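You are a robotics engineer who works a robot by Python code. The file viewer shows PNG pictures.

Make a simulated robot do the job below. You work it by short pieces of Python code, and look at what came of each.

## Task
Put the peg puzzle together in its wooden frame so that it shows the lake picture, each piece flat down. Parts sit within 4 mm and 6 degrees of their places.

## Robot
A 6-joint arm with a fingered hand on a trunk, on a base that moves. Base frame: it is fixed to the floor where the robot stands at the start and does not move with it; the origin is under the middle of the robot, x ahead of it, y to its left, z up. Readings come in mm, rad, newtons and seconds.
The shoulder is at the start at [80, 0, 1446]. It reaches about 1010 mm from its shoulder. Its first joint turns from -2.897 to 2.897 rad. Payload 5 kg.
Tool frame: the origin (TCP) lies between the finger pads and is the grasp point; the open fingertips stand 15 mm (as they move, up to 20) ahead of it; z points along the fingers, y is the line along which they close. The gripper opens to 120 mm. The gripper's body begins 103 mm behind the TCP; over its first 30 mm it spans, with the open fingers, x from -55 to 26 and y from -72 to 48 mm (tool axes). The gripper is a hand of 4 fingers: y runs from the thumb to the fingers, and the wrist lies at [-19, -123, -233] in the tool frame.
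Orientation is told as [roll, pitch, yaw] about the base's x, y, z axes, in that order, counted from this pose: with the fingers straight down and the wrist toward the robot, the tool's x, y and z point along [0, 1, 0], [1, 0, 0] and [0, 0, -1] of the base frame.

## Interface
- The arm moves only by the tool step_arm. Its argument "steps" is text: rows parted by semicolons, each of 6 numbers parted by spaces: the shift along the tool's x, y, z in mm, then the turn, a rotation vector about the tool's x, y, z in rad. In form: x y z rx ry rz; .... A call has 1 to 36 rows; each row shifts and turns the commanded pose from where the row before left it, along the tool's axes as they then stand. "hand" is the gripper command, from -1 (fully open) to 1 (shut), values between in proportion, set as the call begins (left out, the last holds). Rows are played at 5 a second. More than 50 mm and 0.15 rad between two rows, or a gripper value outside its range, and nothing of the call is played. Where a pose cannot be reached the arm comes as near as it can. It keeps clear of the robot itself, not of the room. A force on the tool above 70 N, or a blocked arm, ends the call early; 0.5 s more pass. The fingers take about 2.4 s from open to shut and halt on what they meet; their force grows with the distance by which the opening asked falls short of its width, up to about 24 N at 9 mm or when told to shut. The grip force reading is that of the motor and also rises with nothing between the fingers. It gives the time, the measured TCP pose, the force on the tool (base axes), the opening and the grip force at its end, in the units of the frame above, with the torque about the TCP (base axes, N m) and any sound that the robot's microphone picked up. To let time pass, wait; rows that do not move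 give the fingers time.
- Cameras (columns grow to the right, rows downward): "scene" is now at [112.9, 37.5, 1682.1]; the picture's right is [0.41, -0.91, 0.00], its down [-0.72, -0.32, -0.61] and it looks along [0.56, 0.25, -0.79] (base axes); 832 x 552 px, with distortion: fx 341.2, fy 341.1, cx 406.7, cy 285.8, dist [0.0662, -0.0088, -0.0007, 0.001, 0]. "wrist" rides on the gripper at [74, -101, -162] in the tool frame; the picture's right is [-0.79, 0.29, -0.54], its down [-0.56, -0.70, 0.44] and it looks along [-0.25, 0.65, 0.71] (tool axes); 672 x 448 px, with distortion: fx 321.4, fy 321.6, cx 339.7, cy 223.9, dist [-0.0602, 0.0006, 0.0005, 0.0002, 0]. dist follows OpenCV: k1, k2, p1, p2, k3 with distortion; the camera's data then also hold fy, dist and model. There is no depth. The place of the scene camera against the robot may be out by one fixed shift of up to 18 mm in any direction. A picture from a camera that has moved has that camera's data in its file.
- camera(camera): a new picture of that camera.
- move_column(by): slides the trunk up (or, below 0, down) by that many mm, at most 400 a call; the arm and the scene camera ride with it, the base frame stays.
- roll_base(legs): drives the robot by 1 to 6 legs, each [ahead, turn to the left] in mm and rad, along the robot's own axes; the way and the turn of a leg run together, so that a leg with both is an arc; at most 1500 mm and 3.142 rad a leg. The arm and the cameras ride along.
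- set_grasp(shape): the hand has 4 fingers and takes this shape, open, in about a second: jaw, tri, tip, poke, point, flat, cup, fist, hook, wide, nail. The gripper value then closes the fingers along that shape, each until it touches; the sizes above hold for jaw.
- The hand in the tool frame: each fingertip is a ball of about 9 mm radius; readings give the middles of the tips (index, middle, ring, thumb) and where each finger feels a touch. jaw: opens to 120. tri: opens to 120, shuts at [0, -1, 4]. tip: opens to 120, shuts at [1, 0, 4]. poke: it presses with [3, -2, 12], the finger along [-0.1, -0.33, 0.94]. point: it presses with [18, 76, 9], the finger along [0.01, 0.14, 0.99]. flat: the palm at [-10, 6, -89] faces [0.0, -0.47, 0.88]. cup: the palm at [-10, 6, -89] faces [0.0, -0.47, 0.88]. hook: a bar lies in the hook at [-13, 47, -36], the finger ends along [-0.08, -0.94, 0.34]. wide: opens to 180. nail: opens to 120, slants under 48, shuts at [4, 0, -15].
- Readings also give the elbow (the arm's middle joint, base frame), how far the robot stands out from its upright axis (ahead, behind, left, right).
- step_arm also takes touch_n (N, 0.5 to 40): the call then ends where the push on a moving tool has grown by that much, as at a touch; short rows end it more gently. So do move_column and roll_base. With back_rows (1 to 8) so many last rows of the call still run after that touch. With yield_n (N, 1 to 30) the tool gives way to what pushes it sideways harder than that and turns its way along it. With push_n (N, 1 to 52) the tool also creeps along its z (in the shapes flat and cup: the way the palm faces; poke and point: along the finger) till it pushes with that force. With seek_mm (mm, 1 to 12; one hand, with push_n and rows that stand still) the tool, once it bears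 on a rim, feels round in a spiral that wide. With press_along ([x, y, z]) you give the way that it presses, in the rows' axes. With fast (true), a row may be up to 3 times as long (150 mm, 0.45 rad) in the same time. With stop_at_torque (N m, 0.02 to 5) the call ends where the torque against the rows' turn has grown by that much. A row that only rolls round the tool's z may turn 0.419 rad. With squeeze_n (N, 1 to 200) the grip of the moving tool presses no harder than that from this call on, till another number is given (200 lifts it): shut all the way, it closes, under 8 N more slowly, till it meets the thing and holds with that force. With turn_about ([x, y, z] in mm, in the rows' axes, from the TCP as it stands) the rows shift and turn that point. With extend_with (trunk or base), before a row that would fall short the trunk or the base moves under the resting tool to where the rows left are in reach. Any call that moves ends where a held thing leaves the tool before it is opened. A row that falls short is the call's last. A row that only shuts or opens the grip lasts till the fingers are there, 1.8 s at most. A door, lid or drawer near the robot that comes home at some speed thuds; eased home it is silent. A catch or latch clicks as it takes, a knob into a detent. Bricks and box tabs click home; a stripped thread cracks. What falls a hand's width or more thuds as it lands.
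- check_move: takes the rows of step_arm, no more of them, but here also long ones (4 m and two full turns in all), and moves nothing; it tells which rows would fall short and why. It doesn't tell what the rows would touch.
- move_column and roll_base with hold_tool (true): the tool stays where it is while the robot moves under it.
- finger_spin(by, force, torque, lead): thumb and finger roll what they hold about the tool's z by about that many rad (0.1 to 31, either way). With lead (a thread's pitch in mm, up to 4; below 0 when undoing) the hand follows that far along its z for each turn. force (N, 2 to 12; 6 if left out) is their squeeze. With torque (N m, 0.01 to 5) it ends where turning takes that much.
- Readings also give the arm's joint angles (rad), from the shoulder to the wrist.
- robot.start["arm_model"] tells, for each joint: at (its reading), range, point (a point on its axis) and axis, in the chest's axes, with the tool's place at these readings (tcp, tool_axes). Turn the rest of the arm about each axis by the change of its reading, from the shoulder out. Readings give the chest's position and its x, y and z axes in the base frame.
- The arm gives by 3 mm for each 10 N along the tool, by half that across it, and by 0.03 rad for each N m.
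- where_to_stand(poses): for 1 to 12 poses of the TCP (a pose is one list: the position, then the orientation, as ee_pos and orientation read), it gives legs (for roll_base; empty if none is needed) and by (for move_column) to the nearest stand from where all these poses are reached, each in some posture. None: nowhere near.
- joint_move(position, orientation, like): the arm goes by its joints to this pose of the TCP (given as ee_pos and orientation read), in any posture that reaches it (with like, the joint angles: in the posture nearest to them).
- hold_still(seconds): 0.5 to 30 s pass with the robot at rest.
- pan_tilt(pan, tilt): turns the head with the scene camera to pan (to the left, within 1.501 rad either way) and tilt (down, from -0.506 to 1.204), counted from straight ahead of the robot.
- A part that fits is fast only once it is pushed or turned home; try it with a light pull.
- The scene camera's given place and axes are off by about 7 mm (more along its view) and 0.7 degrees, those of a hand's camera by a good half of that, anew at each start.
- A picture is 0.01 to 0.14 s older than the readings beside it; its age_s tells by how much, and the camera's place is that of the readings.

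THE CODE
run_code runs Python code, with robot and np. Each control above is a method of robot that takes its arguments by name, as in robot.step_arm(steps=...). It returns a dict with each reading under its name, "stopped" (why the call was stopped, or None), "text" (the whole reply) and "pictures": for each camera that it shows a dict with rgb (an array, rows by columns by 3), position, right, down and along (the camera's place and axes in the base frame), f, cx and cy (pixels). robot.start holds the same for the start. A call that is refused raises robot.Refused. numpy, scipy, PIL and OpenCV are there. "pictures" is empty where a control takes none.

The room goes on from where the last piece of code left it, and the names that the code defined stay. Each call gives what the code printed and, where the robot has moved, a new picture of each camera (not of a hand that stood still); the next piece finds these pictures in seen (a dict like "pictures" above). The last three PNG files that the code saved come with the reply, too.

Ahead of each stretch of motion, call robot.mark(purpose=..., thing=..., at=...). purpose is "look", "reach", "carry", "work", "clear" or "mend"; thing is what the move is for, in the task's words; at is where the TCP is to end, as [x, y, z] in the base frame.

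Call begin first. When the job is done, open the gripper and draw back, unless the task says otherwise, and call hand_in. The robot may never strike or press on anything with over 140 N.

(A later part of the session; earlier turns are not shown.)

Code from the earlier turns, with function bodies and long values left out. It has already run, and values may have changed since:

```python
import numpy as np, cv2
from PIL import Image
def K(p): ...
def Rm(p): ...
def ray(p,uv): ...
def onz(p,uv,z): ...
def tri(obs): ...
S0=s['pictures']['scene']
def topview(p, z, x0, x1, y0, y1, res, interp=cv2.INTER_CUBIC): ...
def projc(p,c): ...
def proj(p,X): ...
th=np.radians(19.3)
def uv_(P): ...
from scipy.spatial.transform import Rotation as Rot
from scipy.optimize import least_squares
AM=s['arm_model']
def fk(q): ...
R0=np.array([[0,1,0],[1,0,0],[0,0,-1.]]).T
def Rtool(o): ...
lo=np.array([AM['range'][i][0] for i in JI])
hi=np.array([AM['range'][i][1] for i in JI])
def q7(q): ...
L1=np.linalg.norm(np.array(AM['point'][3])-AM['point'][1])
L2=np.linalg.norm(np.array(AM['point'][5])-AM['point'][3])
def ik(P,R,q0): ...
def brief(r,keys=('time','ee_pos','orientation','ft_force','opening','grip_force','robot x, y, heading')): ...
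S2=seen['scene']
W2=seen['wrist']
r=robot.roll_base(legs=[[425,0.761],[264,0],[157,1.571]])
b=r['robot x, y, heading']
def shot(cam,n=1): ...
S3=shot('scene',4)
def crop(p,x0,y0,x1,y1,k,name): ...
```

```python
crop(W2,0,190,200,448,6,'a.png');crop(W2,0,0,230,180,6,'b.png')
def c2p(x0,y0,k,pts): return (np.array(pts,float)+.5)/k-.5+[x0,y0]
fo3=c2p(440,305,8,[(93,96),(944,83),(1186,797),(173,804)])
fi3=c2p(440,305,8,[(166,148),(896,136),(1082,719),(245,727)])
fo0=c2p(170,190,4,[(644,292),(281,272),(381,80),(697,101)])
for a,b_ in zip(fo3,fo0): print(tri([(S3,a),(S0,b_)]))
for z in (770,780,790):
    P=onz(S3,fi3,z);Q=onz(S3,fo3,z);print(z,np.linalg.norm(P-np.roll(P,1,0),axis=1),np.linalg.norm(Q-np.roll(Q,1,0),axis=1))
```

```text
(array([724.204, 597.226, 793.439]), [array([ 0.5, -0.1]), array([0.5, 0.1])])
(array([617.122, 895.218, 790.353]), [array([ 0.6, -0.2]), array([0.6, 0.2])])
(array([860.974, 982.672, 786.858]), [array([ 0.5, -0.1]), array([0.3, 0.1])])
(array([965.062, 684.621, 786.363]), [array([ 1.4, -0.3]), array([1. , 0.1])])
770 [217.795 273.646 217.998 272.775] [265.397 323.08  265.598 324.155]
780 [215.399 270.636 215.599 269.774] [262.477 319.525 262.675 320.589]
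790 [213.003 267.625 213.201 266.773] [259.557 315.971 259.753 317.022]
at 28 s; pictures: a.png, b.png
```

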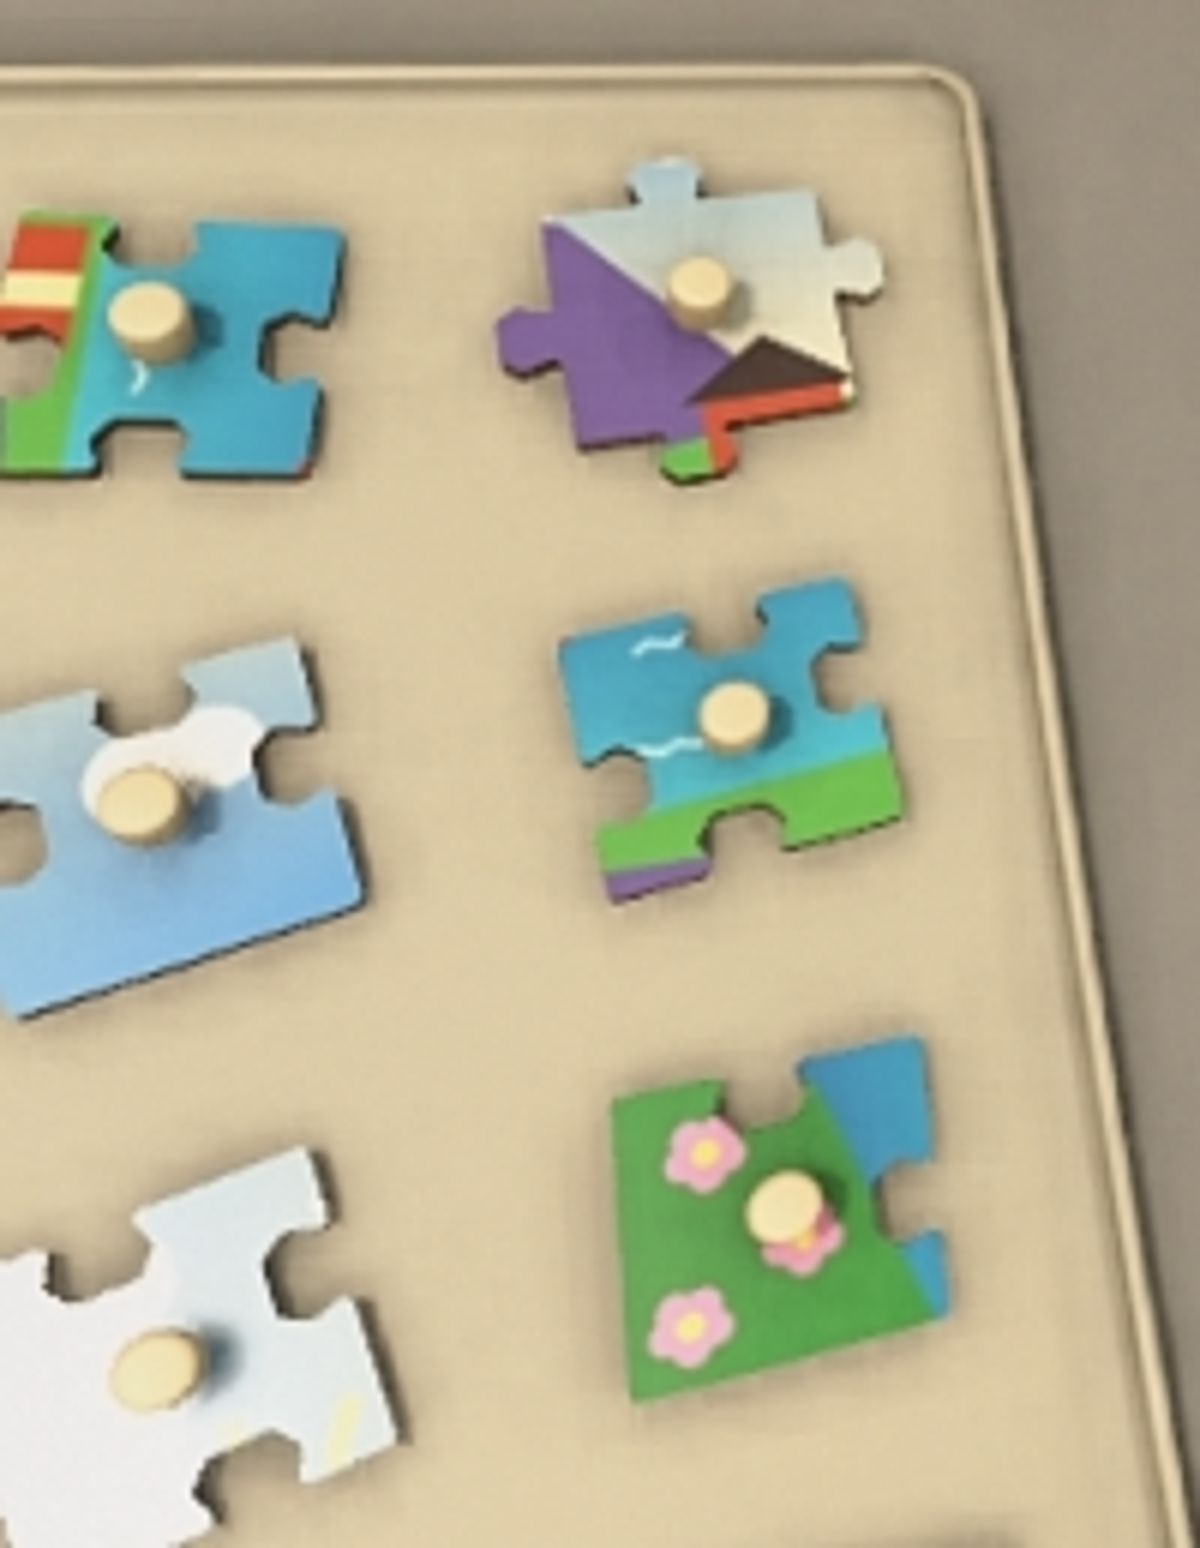

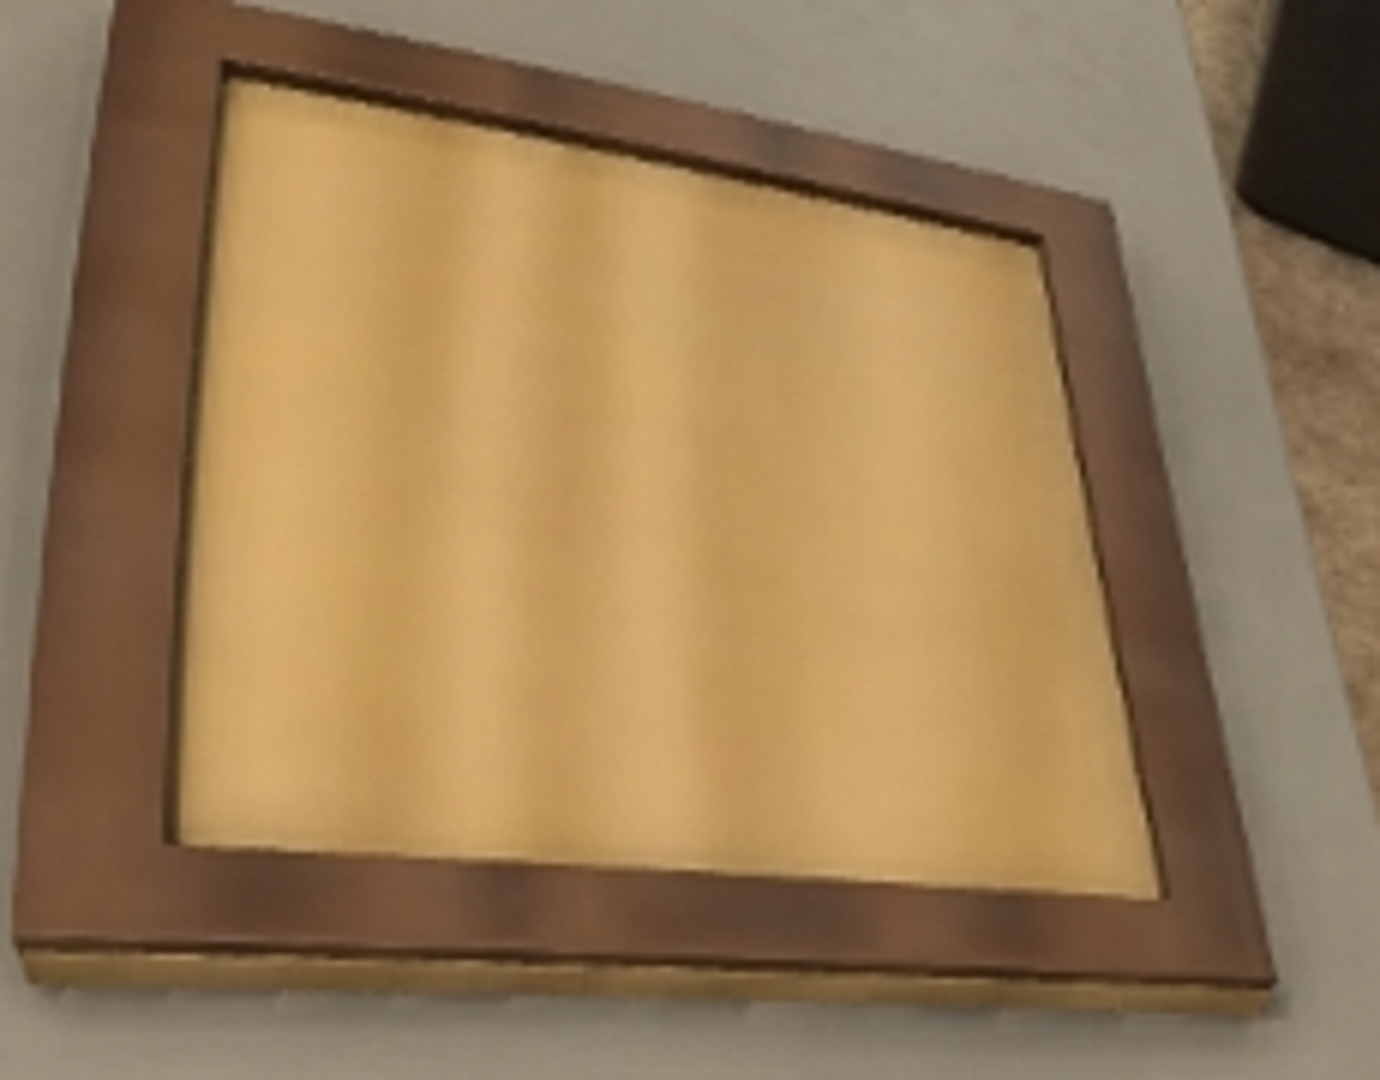

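```python
H=-2.825; C0=np.array([1374.0,668.7,0]); RH=Rot.from_euler('z',H).as_matrix()
def toL(P): return (np.array(P,float)-C0)@RH
def toB(P): return np.array(P,float)@RH.T+C0
pegpix={'00':(418,150),'01':(630,152),'02':(846,152),'03':(1058,153),'10':(390,313),'11':(613,315),'12':(836,318),'13':(1057,322),'20':(354,495),'21':(590,498),'22':(823,502),'23':(1057,503),'30':(315,702),'31':(563,704),'32':(808,708),'33':(1057,710),'40':(268,930),'41':(533,932),'42':(796,936),'43':(1056,938)}
plan={'00':(2,2,90),'01':(3,1,-90),'02':(0,2,90),'03':(0,4,-90),'10':(1,4,90),'11':(1,2,90),'12':(1,1,90),'13':(0,0,90),'20':(2,0,180),'21':(3,0,0),'22':(3,2,0),'23':(2,4,180),'30':(1,0,0),'31':(0,1,0),'32':(0,3,-90),'33':(2,3,0),'40':(3,3,-90),'41':(3,4,180),'42':(2,1,-90),'43':(1,3,90)}
pegL={k:toL(onz(S3,c2p(280,235,8,[v]),797)[0]) for k,v in pegpix.items()}
for k in pegL: print(k,pegL[k],plan[k])
FI=toL(onz(S3,fi3,788));print('frame inner',FI)
print('table edge',toL(onz(S3,[(211,436),(737,429)],770)))
stb=c2p(440,210,10,[(135,835),(1030,825)]);print('stand bottom',toL(onz(S3,stb,772)))
stt=c2p(440,210,10,[(165,117),(1148,100)]);st0=c2p(170,190,4,[(494,341),(70,315)])
for a,b_ in zip(stt,st0): X,e=tri([(S3,a),(S0,b_)]);print('stand top',toL(X),e)
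print(AM)
```

```text
00 [885.416 255.036 797.   ] (2, 2, 90)
01 [884.628 165.172 797.   ] (3, 1, -90)
02 [884.838  73.371 797.   ] (0, 2, 90)
03 [884.356 -16.874 797.   ] (0, 4, -90)
10 [798.077 255.32  797.   ] (1, 4, 90)
11 [797.232 164.912 797.   ] (1, 2, 90)
12 [795.817  74.182 797.   ] (1, 1, 90)
13 [793.837 -15.745 797.   ] (0, 0, 90)
20 [709.115 257.3   797.   ] (2, 0, 180)
21 [707.722 166.078 797.   ] (3, 0, 0)
22 [705.887  75.711 797.   ] (3, 2, 0)
23 [705.477 -15.04  797.   ] (2, 4, 180)
30 [617.615 258.467 797.   ] (1, 0, 0)
31 [616.581 167.574 797.   ] (0, 1, 0)
32 [614.821  77.385 797.   ] (0, 3, -90)
33 [614.02  -14.289 797.   ] (2, 3, 0)
40 [527.252 260.834 797.   ] (3, 3, -90)
41 [526.082 168.986 797.   ] (3, 4, 180)
42 [524.376  77.4   797.   ] (2, 1, -90)
43 [523.64  -13.174 797.   ] (1, 3, 90)
frame inner [[ 620.228 -158.85   788.   ]
 [ 626.597 -427.002  788.   ]
 [ 412.964 -431.455  788.   ]
 [ 406.811 -164.153  788.   ]]
table edge [[ 318.409  477.462  770.   ]
 [ 344.49  -795.047  770.   ]]
stand bottom [[ 739.172 -148.534  772.   ]
 [ 743.358 -432.997  772.   ]]
stand top [ 851.596 -146.908  979.867] [array([ 1.5, -0.6]), array([1.8, 0.3])]
stand top [ 858.386 -429.087  977.685] [array([ 1.2, -0.7]), array([1.5, 0.5])]
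{'at': [-1.60117, 0.91001, 0.0, 1.07652, -0.69324, -1.91707, 1.33396], 'range': [[-2.86234, 2.86234], [-1.15192, 2.16421], [0.0, 0.0], [0.03491, 2.56563], [-2.86234, 2.86234], [-2.00713, 2.00713], [-3.00197, 3.00197]], 'point': [[79.9, -0.4, 105.1], [80.0, -0.4, 0.1], [77.0, 96.0, -74.9], [69.5, 344.7, -219.1], [66.0, 459.8, -210.6], [59.6, 671.1, -117.1], [101.7, 671.1, -173.1]], 'axis': [[0.0, 0.0003, -1.0], [0.9995, 0.0304, 0.0], [0.0, 0.0, 0.0], [0.9995, 0.0304, 0.0], [-0.0278, 0.9142, 0.4042], [0.7767, -0.2348, 0.5845], [0.6014, 0.0003, -0.799]], 'slides': [False, False, False, False, False, False, False], 'tcp': [182.3, 690.6, -350.2], 'tool_axes': [[0.0, 1.0, 0.0004], [1.0, 0.0, -0.0006], [-0.0006, 0.0004, -1.0]]}
at 28 s; pictures: none, as the robot has not moved
```

```python
AX=[np.array(a)/max(np.linalg.norm(a),1e-9) for a in AM['axis']];AT=np.array(AM['at']);PT=np.array(AM['point'])
RT0=np.array(AM['tool_axes']).T;Wt=RT0.T@(PT[5]-np.array(AM['tcp']));Gt=RT0.T@AX[6]
def rv(a,t): return Rot.from_rotvec(a*t).as_matrix()
def sang(a,b,n): 
    a=a-n*(a@n);b=b-n*(b@n);return np.arctan2(np.cross(a,b)@n,a@b)
def wrap(a): return (a+np.pi)%(2*np.pi)-np.pi
def aik(P,R,zs):
    # P,R in local frame L; zs shoulder height
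    W=P+R@Wt-np.array([80,0,zs]);rr=np.hypot(W[0],W[1]);d=np.linalg.norm(W)
    if d>L1+L2-1 or d<100: return None
    j1=-np.arctan2(W[1],W[0]);el=np.arctan2(W[2],rr)
    a1=el-np.arccos((L1**2+d*d-L2**2)/(2*L1*d));a2=el+np.arccos((L2**2+d*d-L1**2)/(2*L2*d))
    j2=a1+1.4757;j4=a2+1.6837-j2
    Ra=rv(AX[0],j1-AT[0])@rv(AX[1],j2+j4-AT[1]-AT[3])
    g=Ra.T@R@Gt;j6=-np.arccos(np.clip(g@AX[4],-1,1))
    R6=rv(AX[5],j6-AT[5]);d5=sang(R6@AX[6],g,AX[4]);Rb=Ra@rv(AX[4],d5)@R6
    M=Rb.T@R@RT0.T;d7=sang(AX[5],M@AX[5],AX[6])
    q=np.array([j1,j2,j4,wrap(AT[4]+d5),j6,wrap(AT[6]+d7)])
    e=np.array([80,0,zs])+L1*np.array([np.cos(a1)*np.cos(j1),-np.cos(a1)*np.sin(j1),np.sin(a1)])
    return q,e,d
def margin(P,yaw,zs):
    o=aik(np.array(P,float),Rtool([0,0,yaw]),zs)
    if o is None: return -1
    q,e,d=o
    m=min((q-lo).min(),(hi-q).min(),(L1+L2-d)/100, (e[2]-770-110)/200)
    return m
print(aik(np.array([182.3,690.6,1095.7]),R0,1445.9))
FC=FI.mean(0);fa=np.arctan2(*(FI[0]+FI[1]-FI[2]-FI[3])[[1,0]]);print(FC,np.degrees(fa))
def cellL(r_,c_,z=795,pitch=53): 
    v=Rot.from_euler('z',fa).apply([(1.5-r_)*pitch,(2-c_)*pitch,0]);return np.array([FC[0]+v[0],FC[1]+v[1],z])
for k in plan:
    r_,c_,dl=plan[k];line=f'{k} {plan[k]}: '
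    for zs in (1200,1250,1300,1350,1400):
        best=(-9,0,0)
        for D in ([dl] if dl!=180 else [180,-180]):
            for y in range(-130,131,5):
                m=min(min(margin([*pegL[k][:2],z],np.radians(y),zs),margin(cellL(r_,c_,z),np.radians(y+D),zs)) for z in (790,840))
                if m>best[0]:best=(m,y,y+D)
        line+=f' | {zs}: {best[0]:.2f} {best[1]},{best[2]}'
    print(line)
```

```text
(array([-1.601,  0.909,  1.078, -0.694, -1.918,  1.333]), array([  69.445,  344.903, 1226.392]), np.float64(681.6524632441298))
[ 516.65  -295.365  788.   ] 1.3086457594487575
00 (2, 2, 90):  | 1200: -0.41 -10,80 | 1250: -1.00 -130,-40 | 1300: -1.00 -130,-40 | 1350: -1.00 -130,-40 | 1400: -1.00 -130,-40
01 (3, 1, -90):  | 1200: -0.32 -25,-115 | 1250: -0.14 -15,-105 | 1300: -1.00 -130,-220 | 1350: -1.00 -130,-220 | 1400: -1.00 -130,-220
02 (0, 2, 90):  | 1200: 0.02 -50,40 | 1250: 0.04 -40,50 | 1300: 0.04 -25,65 | 1350: -1.00 -130,-40 | 1400: -1.00 -130,-40
03 (0, 4, -90):  | 1200: 0.09 -15,-105 | 1250: 0.24 -5,-95 | 1300: 0.17 -10,-100 | 1350: -1.00 -130,-220 | 1400: -1.00 -130,-220
10 (1, 4, 90):  | 1200: 0.03 -55,35 | 1250: 0.06 -50,40 | 1300: 0.10 -35,55 | 1350: 0.03 -30,60 | 1400: -1.00 -130,-40
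11 (1, 2, 90):  | 1200: -0.06 -50,40 | 1250: 0.08 -60,30 | 1300: 0.15 -55,35 | 1350: 0.15 -40,50 | 1400: 0.16 -25,65
12 (1, 1, 90):  | 1200: -0.12 -45,45 | 1250: 0.02 -55,35 | 1300: 0.20 -65,25 | 1350: 0.23 -55,35 | 1400: 0.21 -40,50
13 (0, 0, 90):  | 1200: -0.08 -40,50 | 1250: 0.07 -45,45 | 1300: 0.24 -55,35 | 1350: 0.35 -55,35 | 1400: 0.34 -40,50
20 (2, 0, 180):  | 1200: -0.30 75,255 | 1250: -0.12 85,265 | 1300: 0.08 95,-85 | 1350: 0.12 90,270 | 1400: 0.12 75,255
21 (3, 0, 0):  | 1200: -0.32 50,50 | 1250: -0.14 40,40 | 1300: 0.07 25,25 | 1350: 0.31 -25,-25 | 1400: 0.52 5,5
22 (3, 2, 0):  | 1200: -0.22 40,40 | 1250: -0.07 25,25 | 1300: 0.12 15,15 | 1350: 0.34 5,5 | 1400: 0.56 -10,-10
23 (2, 4, 180):  | 1200: -0.09 60,240 | 1250: 0.07 70,250 | 1300: 0.21 75,255 | 1350: 0.31 75,255 | 1400: 0.34 65,245
30 (1, 0, 0):  | 1200: -0.17 55,55 | 1250: -0.01 45,45 | 1300: 0.16 35,35 | 1350: 0.36 20,20 | 1400: 0.59 10,10
31 (0, 1, 0):  | 1200: -0.15 65,65 | 1250: 0.00 55,55 | 1300: 0.17 40,40 | 1350: 0.39 -15,-15 | 1400: 0.63 -15,-15
32 (0, 3, -90):  | 1200: -0.10 85,-5 | 1250: 0.05 70,-20 | 1300: 0.23 60,-30 | 1350: 0.42 50,-40 | 1400: 0.63 40,-50
33 (2, 3, 0):  | 1200: -0.20 50,50 | 1250: -0.04 40,40 | 1300: 0.14 25,25 | 1350: 0.35 -35,-35 | 1400: 0.59 -35,-35
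40 (3, 3, -90):  | 1200: -0.19 115,25 | 1250: -0.04 105,15 | 1300: 0.14 90,0 | 1350: 0.35 80,-10 | 1400: 0.57 65,-25
41 (3, 4, 180):  | 1200: -0.26 85,265 | 1250: -0.06 85,265 | 1300: 0.14 75,255 | 1350: 0.28 75,255 | 1400: 0.39 75,255
42 (2, 1, -90):  | 1200: -0.33 100,10 | 1250: -0.15 85,-5 | 1300: 0.07 70,-20 | 1350: 0.31 35,-55 | 1400: 0.56 35,-55
43 (1, 3, 90):  | 1200: -0.31 -85,5 | 1250: -0.13 -70,20 | 1300: 0.08 -60,30 | 1350: 0.26 -55,35 | 1400: 0.38 -55,35
at 28 s; pictures: none, as the robot has not moved
```

```python
robot.mark(purpose="reach",thing="tent piece",at=toB([708,166,800]).tolist())
r=robot.set_grasp(shape='tip');print(r['text'])
r=robot.move_column(by=-100);print(r['text'])
```

```text
time: 28.9
ee_pos: [1417.3, -44.4, 1097.2]
orientation: [0.001, 0.0, -2.823]
ft_force: [-0.1, -0.3, -0.3]
moment: [0.01, 0.02, -0.03]
opening: 113.4
grip_force: 0.1
shape: tip
fingertips: [[0.9, 67.4, 2.2], [-11.3, -4.5, -53.6], [-33.0, -9.9, -60.0], [0.8, -70.7, 2.2]]
joint angles: [-1.6, 0.911, 0.0, 1.077, -0.695, -1.92, 1.332]
elbow: [1417.6, 317.8, 1226.4]
trunk travel left (down, up): [-725.0, 115.0]
robot x, y, heading: [1376.8, 665.6, -2.825]
stands out: [296.0, 296.0, 782.0, 338.0]
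chest position: [1374.1, 668.7, 1445.5]
chest axes: [[-0.9494, -0.314, 0.0], [0.314, -0.9494, -0.0002], [0.0001, -0.0002, 1.0]]
head pan, tilt: [-0.002, 0.949]
time: 31.0
ee_pos: [1416.6, -45.5, 996.5]
orientation: [0.001, 0.0, -2.823]
ft_force: [0.2, -0.1, 0.2]
moment: [0.01, 0.0, -0.01]
opening: 113.3
grip_force: 0.1
shape: tip
fingertips: [[0.9, 67.4, 2.2], [-11.1, -3.8, -56.0], [-32.6, -9.4, -65.4], [0.8, -70.7, 2.2]]
joint angles: [-1.6, 0.911, 0.0, 1.075, -0.693, -1.916, 1.335]
elbow: [1414.4, 318.2, 1130.4]
trunk travel left (down, up): [-625.0, 215.0]
robot x, y, heading: [1376.8, 665.6, -2.825]
stands out: [296.0, 296.0, 782.0, 338.0]
chest position: [1373.5, 667.6, 1347.3]
chest axes: [[-0.9495, -0.3138, 0.0001], [0.3138, -0.9495, -0.0001], [0.0001, -0.0001, 1.0]]
head pan, tilt: [-0.002, 0.949]
at 31 s; pictures: scene, wrist
```

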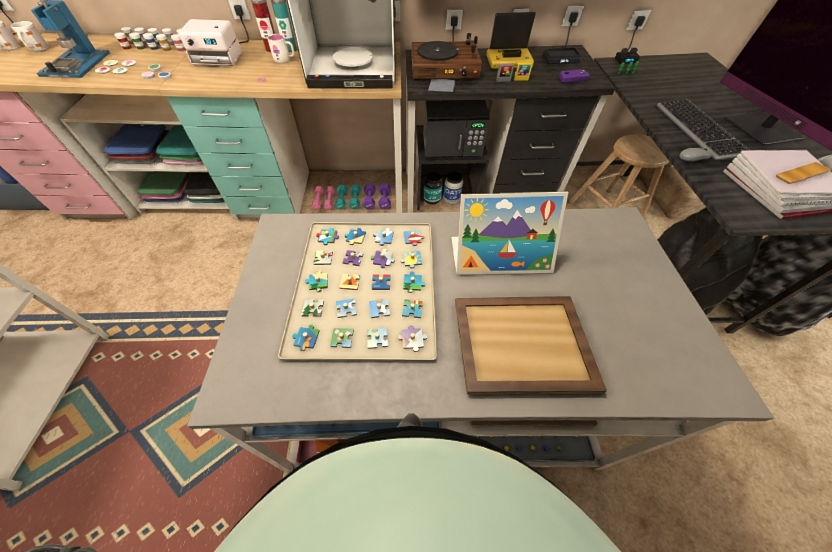

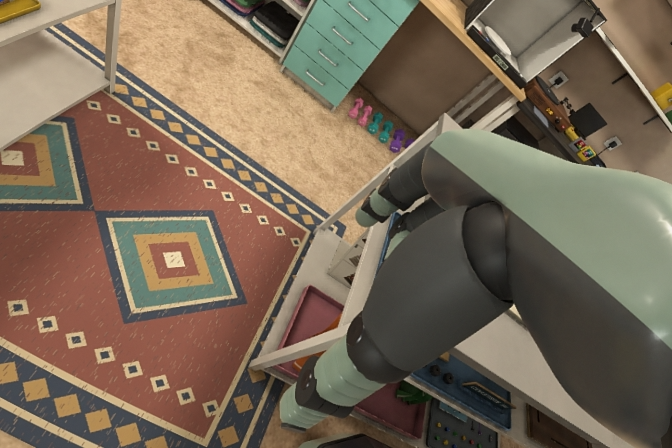

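```python
S4=shot('scene',3)
LOG=[]
def measL(r):
    P=toL(r['ee_pos']);R=RH.T@Rtool(r['orientation']);return P,R
def yawof(R): return Rot.from_matrix(R@R0.T).as_euler('xyz')
class St: pass
st=St();st.P,st.R=measL(r);st.R=Rtool([0,0,yawof(st.R)[2]]);st.last=r;st.zs=1346
def rows_for(poses):
    P,R=st.P.copy(),st.R.copy();out=[]
    for Pn,Rn in poses:
        d=R.T@(Pn-P);w=Rot.from_matrix(R.T@Rn).as_rotvec()
        out.append(' '.join(f'{x:.3f}' for x in d)+' '+' '.join(f'{x:.5f}' for x in w));P,R=Pn,Rn
    return '; '.join(out)
def path(way,yaw,vmax=44,wmax=0.14,R1=None,turn=(0,1),blend=25):
    # smooth path through way points (L frame), yaw (unwrapped, rad) blended along it
    pts=[st.P]+[np.array(w,float) for w in way]
    dense=[pts[0]]
    for i in range(1,len(pts)-1):
        a,b,c=pts[i-1:i+2];ra=min(blend,np.linalg.norm(b-a)*.5);rb=min(blend*2,np.linalg.norm(c-b)*.5)
        if np.linalg.norm(b-a)>np.linalg.norm(c-b): ra=min(blend*2,np.linalg.norm(b-a)*.5);rb=min(blend,np.linalg.norm(c-b)*.5)
        p0=b+(a-b)/max(np.linalg.norm(a-b),1e-6)*ra;p2=b+(c-b)/max(np.linalg.norm(c-b),1e-6)*rb
        for t in np.linspace(0,1,12): dense.append((1-t)**2*p0+2*t*(1-t)*b+t*t*p2)
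    dense.append(pts[-1]);dense=np.array(dense)
    sl=np.r_[0,np.cumsum(np.linalg.norm(np.diff(dense,axis=0),axis=1)+1e-9)];Lt=sl[-1]
    y0=st.yaw;dy=yaw-y0;tilt0=np.array(getattr(st,'tilt',(0,0)),float);tilt1=tilt0 if R1 is None else np.array(R1,float)
    for n in range(1,80):
        v=np.ones(n)
        if n>=3: v[0]=v[-1]=.45
        if n>=6: v[0]=v[-1]=.3;v[1]=v[-2]=.7
        f=np.cumsum(v)/v.sum();g=np.clip((f-turn[0])/(turn[1]-turn[0]),0,1)
        if np.diff(np.r_[0,f]).max()*Lt<=vmax and np.diff(np.r_[0,g]).max()*abs(dy)<=wmax: break
    out=[]
    for a,b in zip(f,g):
        t=tilt0+(tilt1-tilt0)*b
        out.append((np.array([np.interp(a*Lt,sl,dense[:,i]) for i in range(3)]),Rtool([0,0,y0+dy*b])@Rot.from_rotvec([t[0],t[1],0]).as_matrix()))
    return out,yaw,tuple(tilt1)
st.yaw=yawof(st.R)[2];st.tilt=(0,0)
def pmargin(poses):
    m=9
    for P,R in poses:
        o=aik(P,R,st.zs)
        if o is None: return -1
        q,e,d=o;m=min(m,(q-lo).min(),(hi-q).min(),(L1+L2-d)/100,(e[2]-880)/200 if e[0]>240 else 9)
    return m
def show(r):
    P,R=measL(r);e=yawof(R)
    print(f"t={r['time']} stop={r['stopped']} L={P.round(1)} rpy={np.degrees(e).round(2)} d={(P-st.P).round(1)} dyaw={np.degrees(wrap(e[2]-st.yaw)):.2f} F={(np.array(r['ft_force'])@RH).round(1)} open={r['opening']} grip={r['grip_force']} zs={r['chest position'][2]}")
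    known=('time','ee_pos','orientation','ft_force','moment','opening','grip_force','shape','fingertips','joint angles','elbow','trunk travel','robot x','stands out','chest','head pan','pictures')
    for l in r['text'].split('\n'):
        if l.strip() and not l.startswith(known): print('   >',l)
def play(pl,extra=0,**kw):
    poses,yaw,tilt=pl;poses=list(poses)+[poses[-1]]*extra
    r=robot.step_arm(steps=rows_for(poses),**kw)
    st.P,st.R=poses[-1][0].copy(),poses[-1][1].copy();st.yaw=yaw;st.tilt=tilt;st.last=r
    show(r);LOG.append((st.P.copy(),st.yaw,{k:v for k,v in r.items() if k!='pictures'}));return r
def hv(op): return float(1-2*op/120)
def chk(pl):
    c=robot.check_move(steps=rows_for(pl[0]));print('rows',len(pl[0]),'margin %.2f'%pmargin(pl[0]),'|',c['text'][:400])
pl=path([(400,520,980),(600,260,920)],np.radians(0),blend=80);chk(pl)
r=play(pl,hand=hv(32));print(r['fingertips'],r['pictures'].keys())
```

```text
rows 16 margin 0.05 | every row is in reach
fingertips at the last pose, as now bent (base frame): [[821.0, 214.0, 918.0], [885.0, 248.0, 977.0], [883.0, 270.0, 986.0], [952.0, 258.0, 919.0]]
t=38.4 stop=None L=[600.4 260.6 919.6] rpy=[0.06 0.06 0.11] d=[ 0.4  0.6 -0.4] dyaw=0.11 F=[ 0.2  0.6 -0.4] open=34.9 grip=0.1 zs=1347.2
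   > joints allow a turn about the tool's z of: [0.873, -1.92]
[[0.3, 24.8, 4.0], [-10.4, -3.2, -55.7], [-32.6, -9.4, -65.4], [0.2, -26.5, 2.7]] dict_keys([])
at 38 s; pictures: scene, wrist
```

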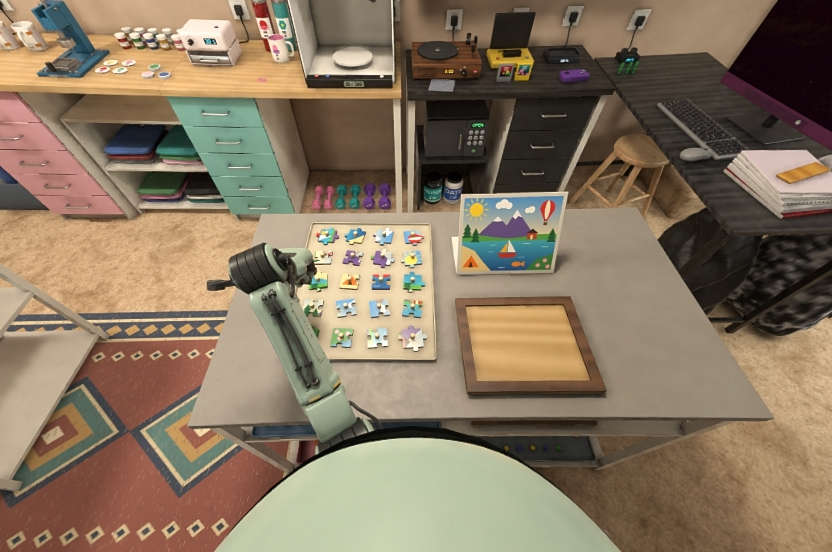

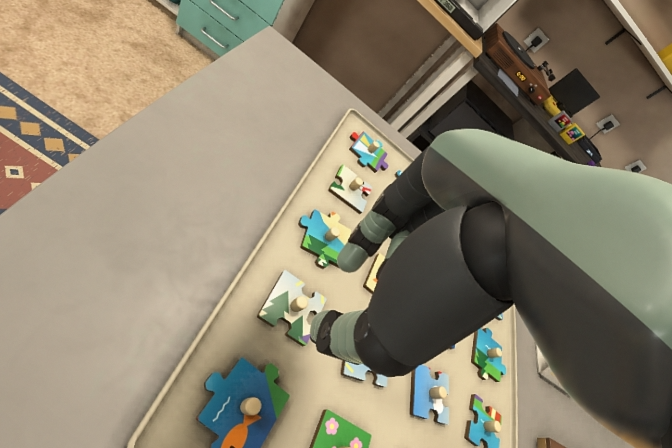

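```python
PIC={}
def wshot(name,n=3):
    p=shot('wrist',n);p['ee']=measL(st.last);p['cmd']=(st.P.copy(),st.R.copy());p['tips']=np.array(st.last['fingertips']);PIC[name]=p;return p
def camtool(p):
    P,R=p['ee'];return R.T@(toL(p['position'])-P), Rm(p)@RH@R
w=wshot('a1');print(camtool(w))
pl=path([(700,175,880),(708,166,850)],np.radians(-25));chk(pl)
r=play(pl)
w=wshot('a2');print(camtool(w))
crop(w,140,170,460,448,4,'a.png')
```

```text
(array([  72.735, -100.794, -161.527]), array([[-0.789,  0.289, -0.542],
       [-0.561, -0.7  ,  0.443],
       [-0.251,  0.653,  0.714]]))
rows 5 margin 0.37 | every row is in reach
fingertips at the last pose, as now bent (base frame): [[728.0, 294.0, 847.0], [758.0, 302.0, 906.0], [766.0, 323.0, 916.0], [779.0, 288.0, 848.0]]
t=39.8 stop=None L=[707.  164.8 851. ] rpy=[  0.     0.11 -24.76] d=[-1.  -1.2  1. ] dyaw=0.24 F=[0. 0. 0.] open=35.0 grip=0.1 zs=1347.3
   > joints allow a turn about the tool's z of: [1.396, -2.443]
(array([  74.231, -101.46 , -161.697]), array([[-0.79 ,  0.288, -0.542],
       [-0.559, -0.701,  0.442],
       [-0.253,  0.652,  0.715]]))
at 40 s; pictures: scene, wrist, a.png
```

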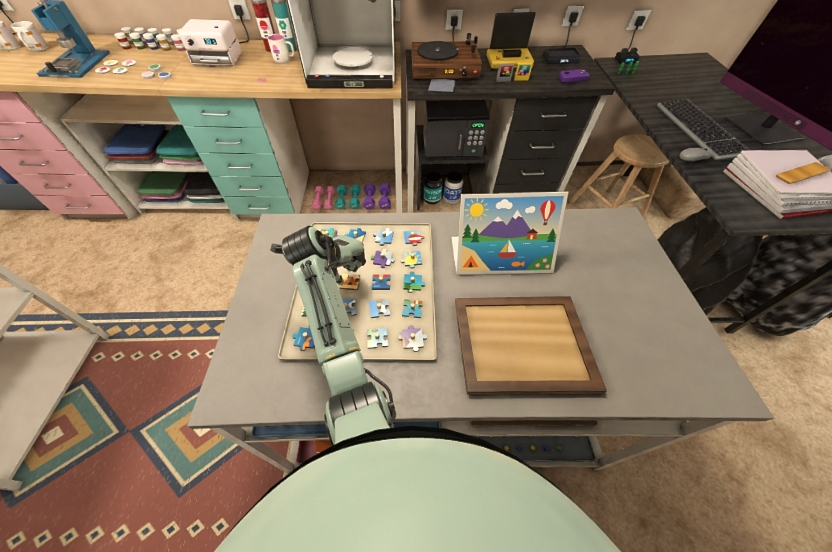

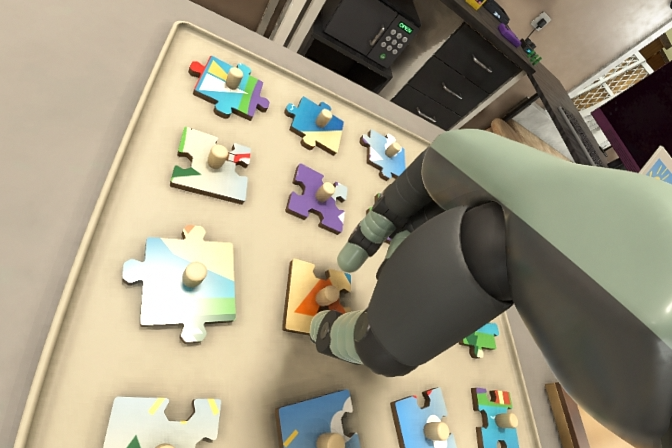

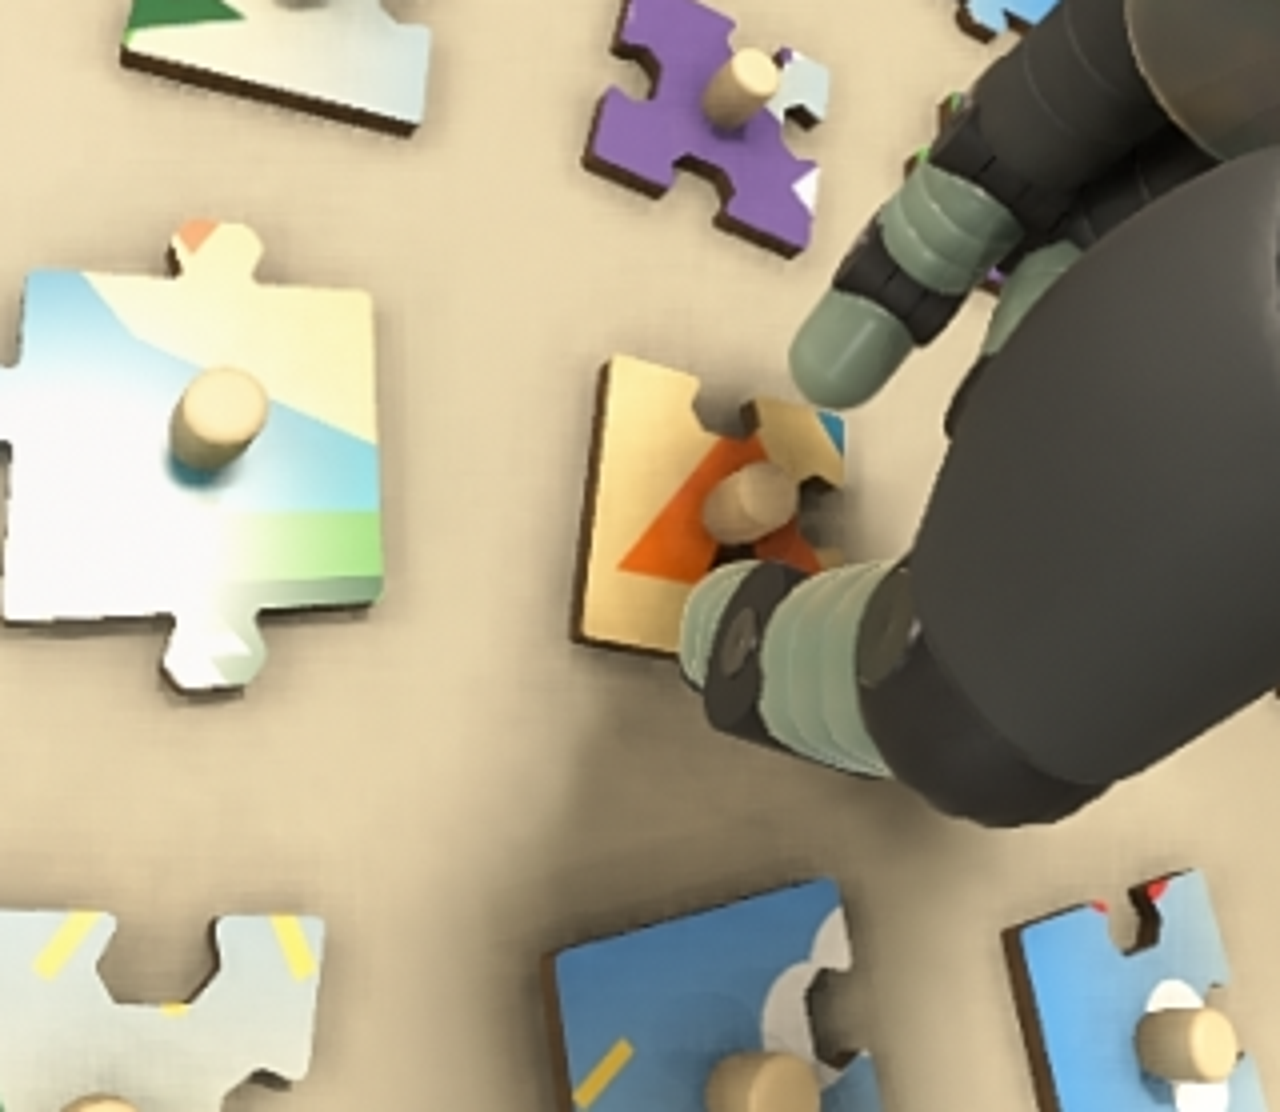

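```python
crop(PIC['a1'],180,110,420,448,4,'a.png')
crop(PIC['a2'],110,40,420,350,4,'b.png')
crop(PIC['a1'],300,310,540,448,5,'c.png')
```

```text
at 40 s; pictures: a.png, b.png, c.png
```

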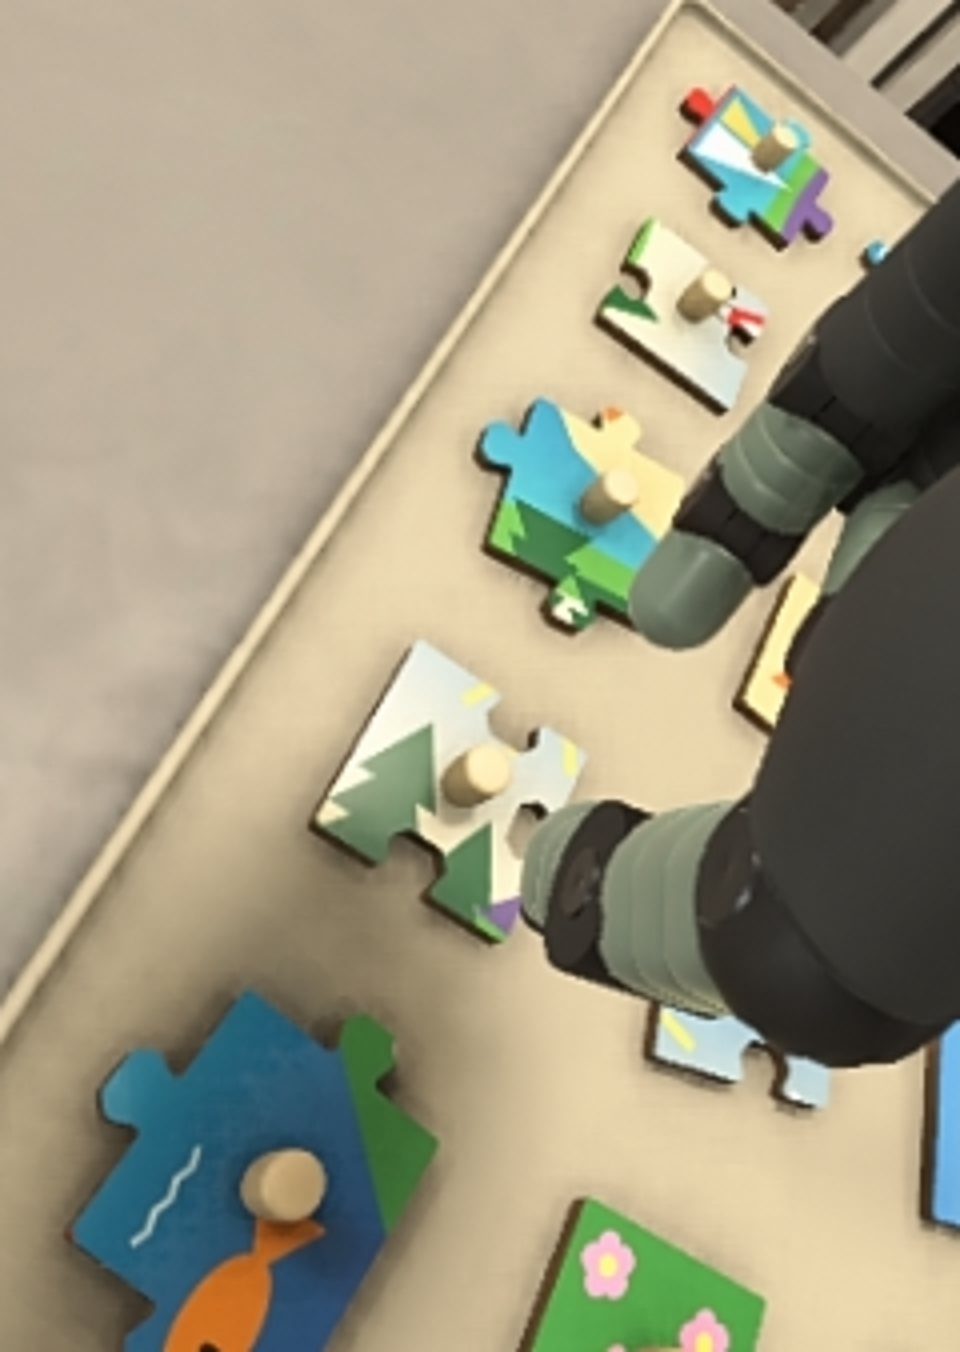

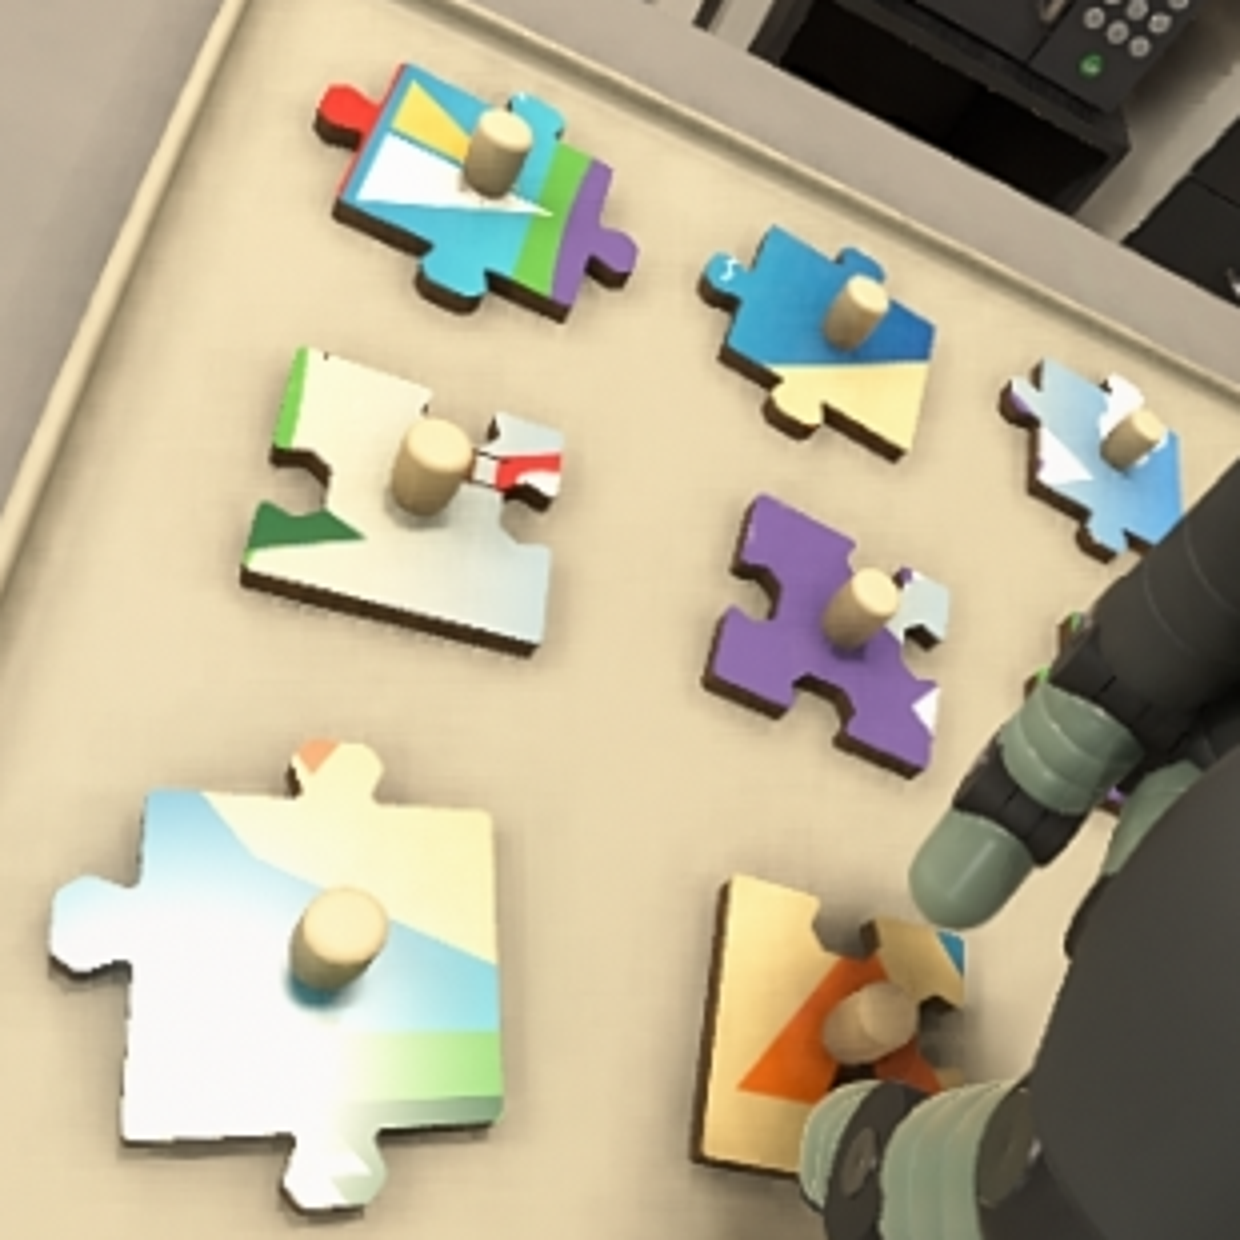

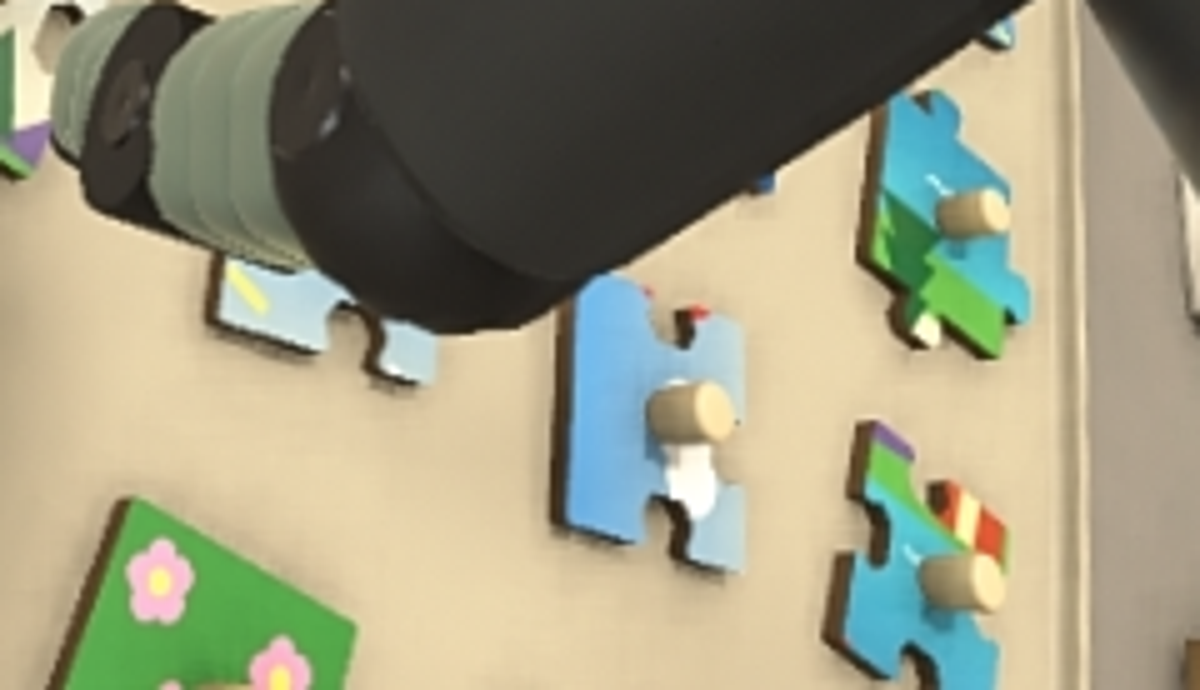

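```python
OBS=[]
def add(pic,x0,y0,k,d):
    for pc,pts in d.items():
        for nm,xy in pts.items(): OBS.append((pic,pc,nm,c2p(x0,y0,k,[xy])[0]))
add('a1',180,110,4,{'00':dict(FL=(737,87),NL=(684,149),NR=(787,238),FR=(831,176),P=(783,140)),'10':dict(FL=(652,219),NL=(600,310),NR=(731,404),P=(713,287)),'20':dict(FL=(541,398),NL=(487,541),P=(620,489)),'30':dict(FL=(420,640),NL=(316,819),NR=(502,937),FR=(587,758),P=(487,769)),'40':dict(FL=(250,990),FR=(439,1143),NL=(73,1235),P=(290,1184)),'21':dict(NL=(743,702),FL=(799,573)),'41':dict(FL=(586,1197),FR=(766,1301))})
add('a1',300,310,5,{'32':dict(NL=(567,523),NR=(742,571),P=(710,410)),'33':dict(FL=(873,421),NL=(839,636),P=(982,582)),'23':dict(NL=(872,256),NR=(1001,357),P=(992,212)),'31':dict(NL=(218,317),NR=(432,383))})
add('a2',110,40,4,{'00':dict(FL=(404,63),NL=(338,198),NR=(569,305),FR=(612,168),P=(505,131)),'10':dict(FL=(302,346),NL=(244,565),NR=(540,641),FR=(565,428),P=(438,446)),'20':dict(FL=(150,790),NL=(123,1138),NR=(502,1120),FR=(491,811),P=(346,925)),'21':dict(FL=(733,874),NL=(704,1157),FR=(964,935),P=(884,1015)),'01':dict(FL=(775,225),NL=(725,343),NR=(906,449),FR=(935,325),P=(866,296)),'11':dict(FL=(761,493),NL=(709,671),NR=(926,768),P=(873,591))})
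add('a2',140,170,4,{'30':dict(FR=(325,917)),'31':dict(FL=(557,957),FR=(835,878)),'32':dict(FL=(1022,932),FR=(1197,868),P=(1208,1044))})
add('W2',0,190,6,{'43':dict(P=(700,286),FR=(543,219),NR=(815,189),NL=(855,398),FL=(579,446)),'42':dict(P=(734,715),FR=(557,640),NR=(848,576),NL=(904,815),FL=(612,903)),'41':dict(P=(784,1207),FR=(611,1100),NR=(921,1034),NL=(949,1314),FL=(633,1404)),'33':dict(P=(148,315),NR=(343,229),NL=(307,473),FR=(22,212)),'32':dict(P=(138,803),NR=(295,636),NL=(362,899),FL=(18,1016)),'31':dict(P=(155,1372),NR=(305,1146),NL=(397,1438))})
W2=dict(W2);W2['ee']=(toL([1013.2,393.5,1098.3]),RH.T@Rtool([-0.001,0.001,1.143]));PIC['W2']=W2
cts=[camtool(p) for p in PIC.values()];CT=np.array([74,-101,-162.]);CR=Rot.from_matrix([c[1] for c in cts]).mean().as_matrix()
print([c[0] for c in cts])
def toolpose(p):
    # mean of the two independent readings (tool, camera)
    P1,R1=p['ee'];R2=(Rm(p)@RH).T@CR;Rr=Rot.from_matrix([R1,R2]).mean().as_matrix();P2=toL(p['position'])-Rr@CT
    return (P1+P2)/2,Rr
def camof(P,R,he):
    Rc=Rot.from_rotvec(he[3:6]).as_matrix()@CR@R.T
    return P+R@(CT+he[:3]),Rc
WP=PIC['a1']
def pw(cam,X): return projc(WP,(np.atleast_2d(X)-cam[0])@cam[1].T)
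CN={'FL':(1,1),'FR':(1,-1),'NL':(-1,1),'NR':(-1,-1)}
pcs=sorted({o[1] for o in OBS});pics=['a1','a2','W2'];TP={k:toolpose(PIC[k]) for k in pics}
def res(x):
    he=x[:6];zt,sd,ph=x[6:9];dp=x[9:9+6*len(pics)].reshape(-1,6);pp=x[9+6*len(pics):].reshape(-1,3)
    cams={k:camof(TP[k][0]+dp[i,:3],Rot.from_rotvec(dp[i,3:]).as_matrix()@TP[k][1],he) for i,k in enumerate(pics)}
    o=[]
    for pic,pc,nm,uv in OBS:
        a=pp[pcs.index(pc)]
        if nm=='P': X=[a[0],a[1],zt+ph]
        else:
            c,s_=np.cos(a[2]),np.sin(a[2]);u,v=np.array(CN[nm])*sd/2;X=[a[0]+c*u-s_*v,a[1]+s_*u+c*v,zt]
        o.append((pw(cams[pic],X)[0]-uv)/0.4)
    return np.r_[np.ravel(o),he[:3]/3,he[3:]/0.006,(dp[:,:3]/0.5).ravel(),(dp[:,3:]/0.0012).ravel()]
x0=np.r_[np.zeros(6),783,52,15,np.zeros(6*len(pics)),np.array([[*pegL[k][:2],0] for k in pcs]).ravel()]
sol=least_squares(res,x0,loss='soft_l1',x_scale='jac');x=sol.x
sg=np.sqrt(np.diag(np.linalg.inv(sol.jac.T@sol.jac)))
print('he',x[:3],np.degrees(x[3:6]),'+-',sg[:3],np.degrees(sg[3:6]));print('zt,side,pegh',x[6:9],sg[6:9]);print(x[9:27].reshape(-1,6));print('rms px',np.sqrt(np.mean(sol.fun[:2*len(OBS)]**2))*.4)
for k,a in zip(pcs,x[27:].reshape(-1,3)): print(k,a[:2],np.degrees(a[2]).round(1),a[:2]-pegL[k][:2])
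HE=x[:6].copy();ZT=x[6];PP={k:a.copy() for k,a in zip(pcs,x[27:].reshape(-1,3))}
for k in ('a1','a2'):
    cam=camof(*TP[k],HE);print(pw(cam,TP[k][0]+PIC[k]['tips'][[0,3]]@TP[k][1].T))
```

```text
[array([  72.735, -100.794, -161.527]), array([  74.231, -101.46 , -161.697]), array([  72.947, -102.074, -160.371])]
he [-0.864  0.417 -0.011] [0.405 0.312 0.006] +- [0.821 1.095 3.   ] [0.194 0.156 0.205]
zt,side,pegh [813.214  50.686  13.859] [3.307 0.232 0.218]
[[-0.156 -0.023  0.9    0.    -0.     0.001]
 [ 0.193 -0.025 -0.269  0.     0.    -0.001]
 [-0.031  0.047 -0.218  0.    -0.     0.   ]]
rms px 0.3612288443134959
00 [894.836 240.768] -7.2 [  9.42  -14.268]
01 [891.928 151.172] -14.5 [  7.3 -14. ]
10 [805.358 243.599] -0.7 [  7.281 -11.722]
11 [802.029 154.092] -12.4 [  4.798 -10.82 ]
20 [715.055 246.496] 6.9 [  5.94  -10.804]
21 [712.035 156.748] -5.7 [ 4.313 -9.33 ]
23 [706.476 -23.236] -6.0 [ 0.999 -8.196]
30 [625.546 249.463] -3.2 [ 7.93  -9.005]
31 [622.087 159.523] 9.7 [ 5.506 -8.051]
32 [619.218  69.941] 9.2 [ 4.397 -7.443]
33 [616.132 -19.422] -8.6 [ 2.112 -5.133]
40 [535.386 251.966] -10.3 [ 8.134 -8.868]
41 [532.365 162.446] -3.3 [ 6.284 -6.541]
42 [529.494  73.092] 4.6 [ 5.119 -4.307]
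43 [526.517 -16.643] 3.4 [ 2.876 -3.469]
[[346.813 260.446]
 [323.598 328.592]]
[[346.813 260.446]
 [323.598 328.592]]
at 40 s; pictures: none, as the robot has not moved
```

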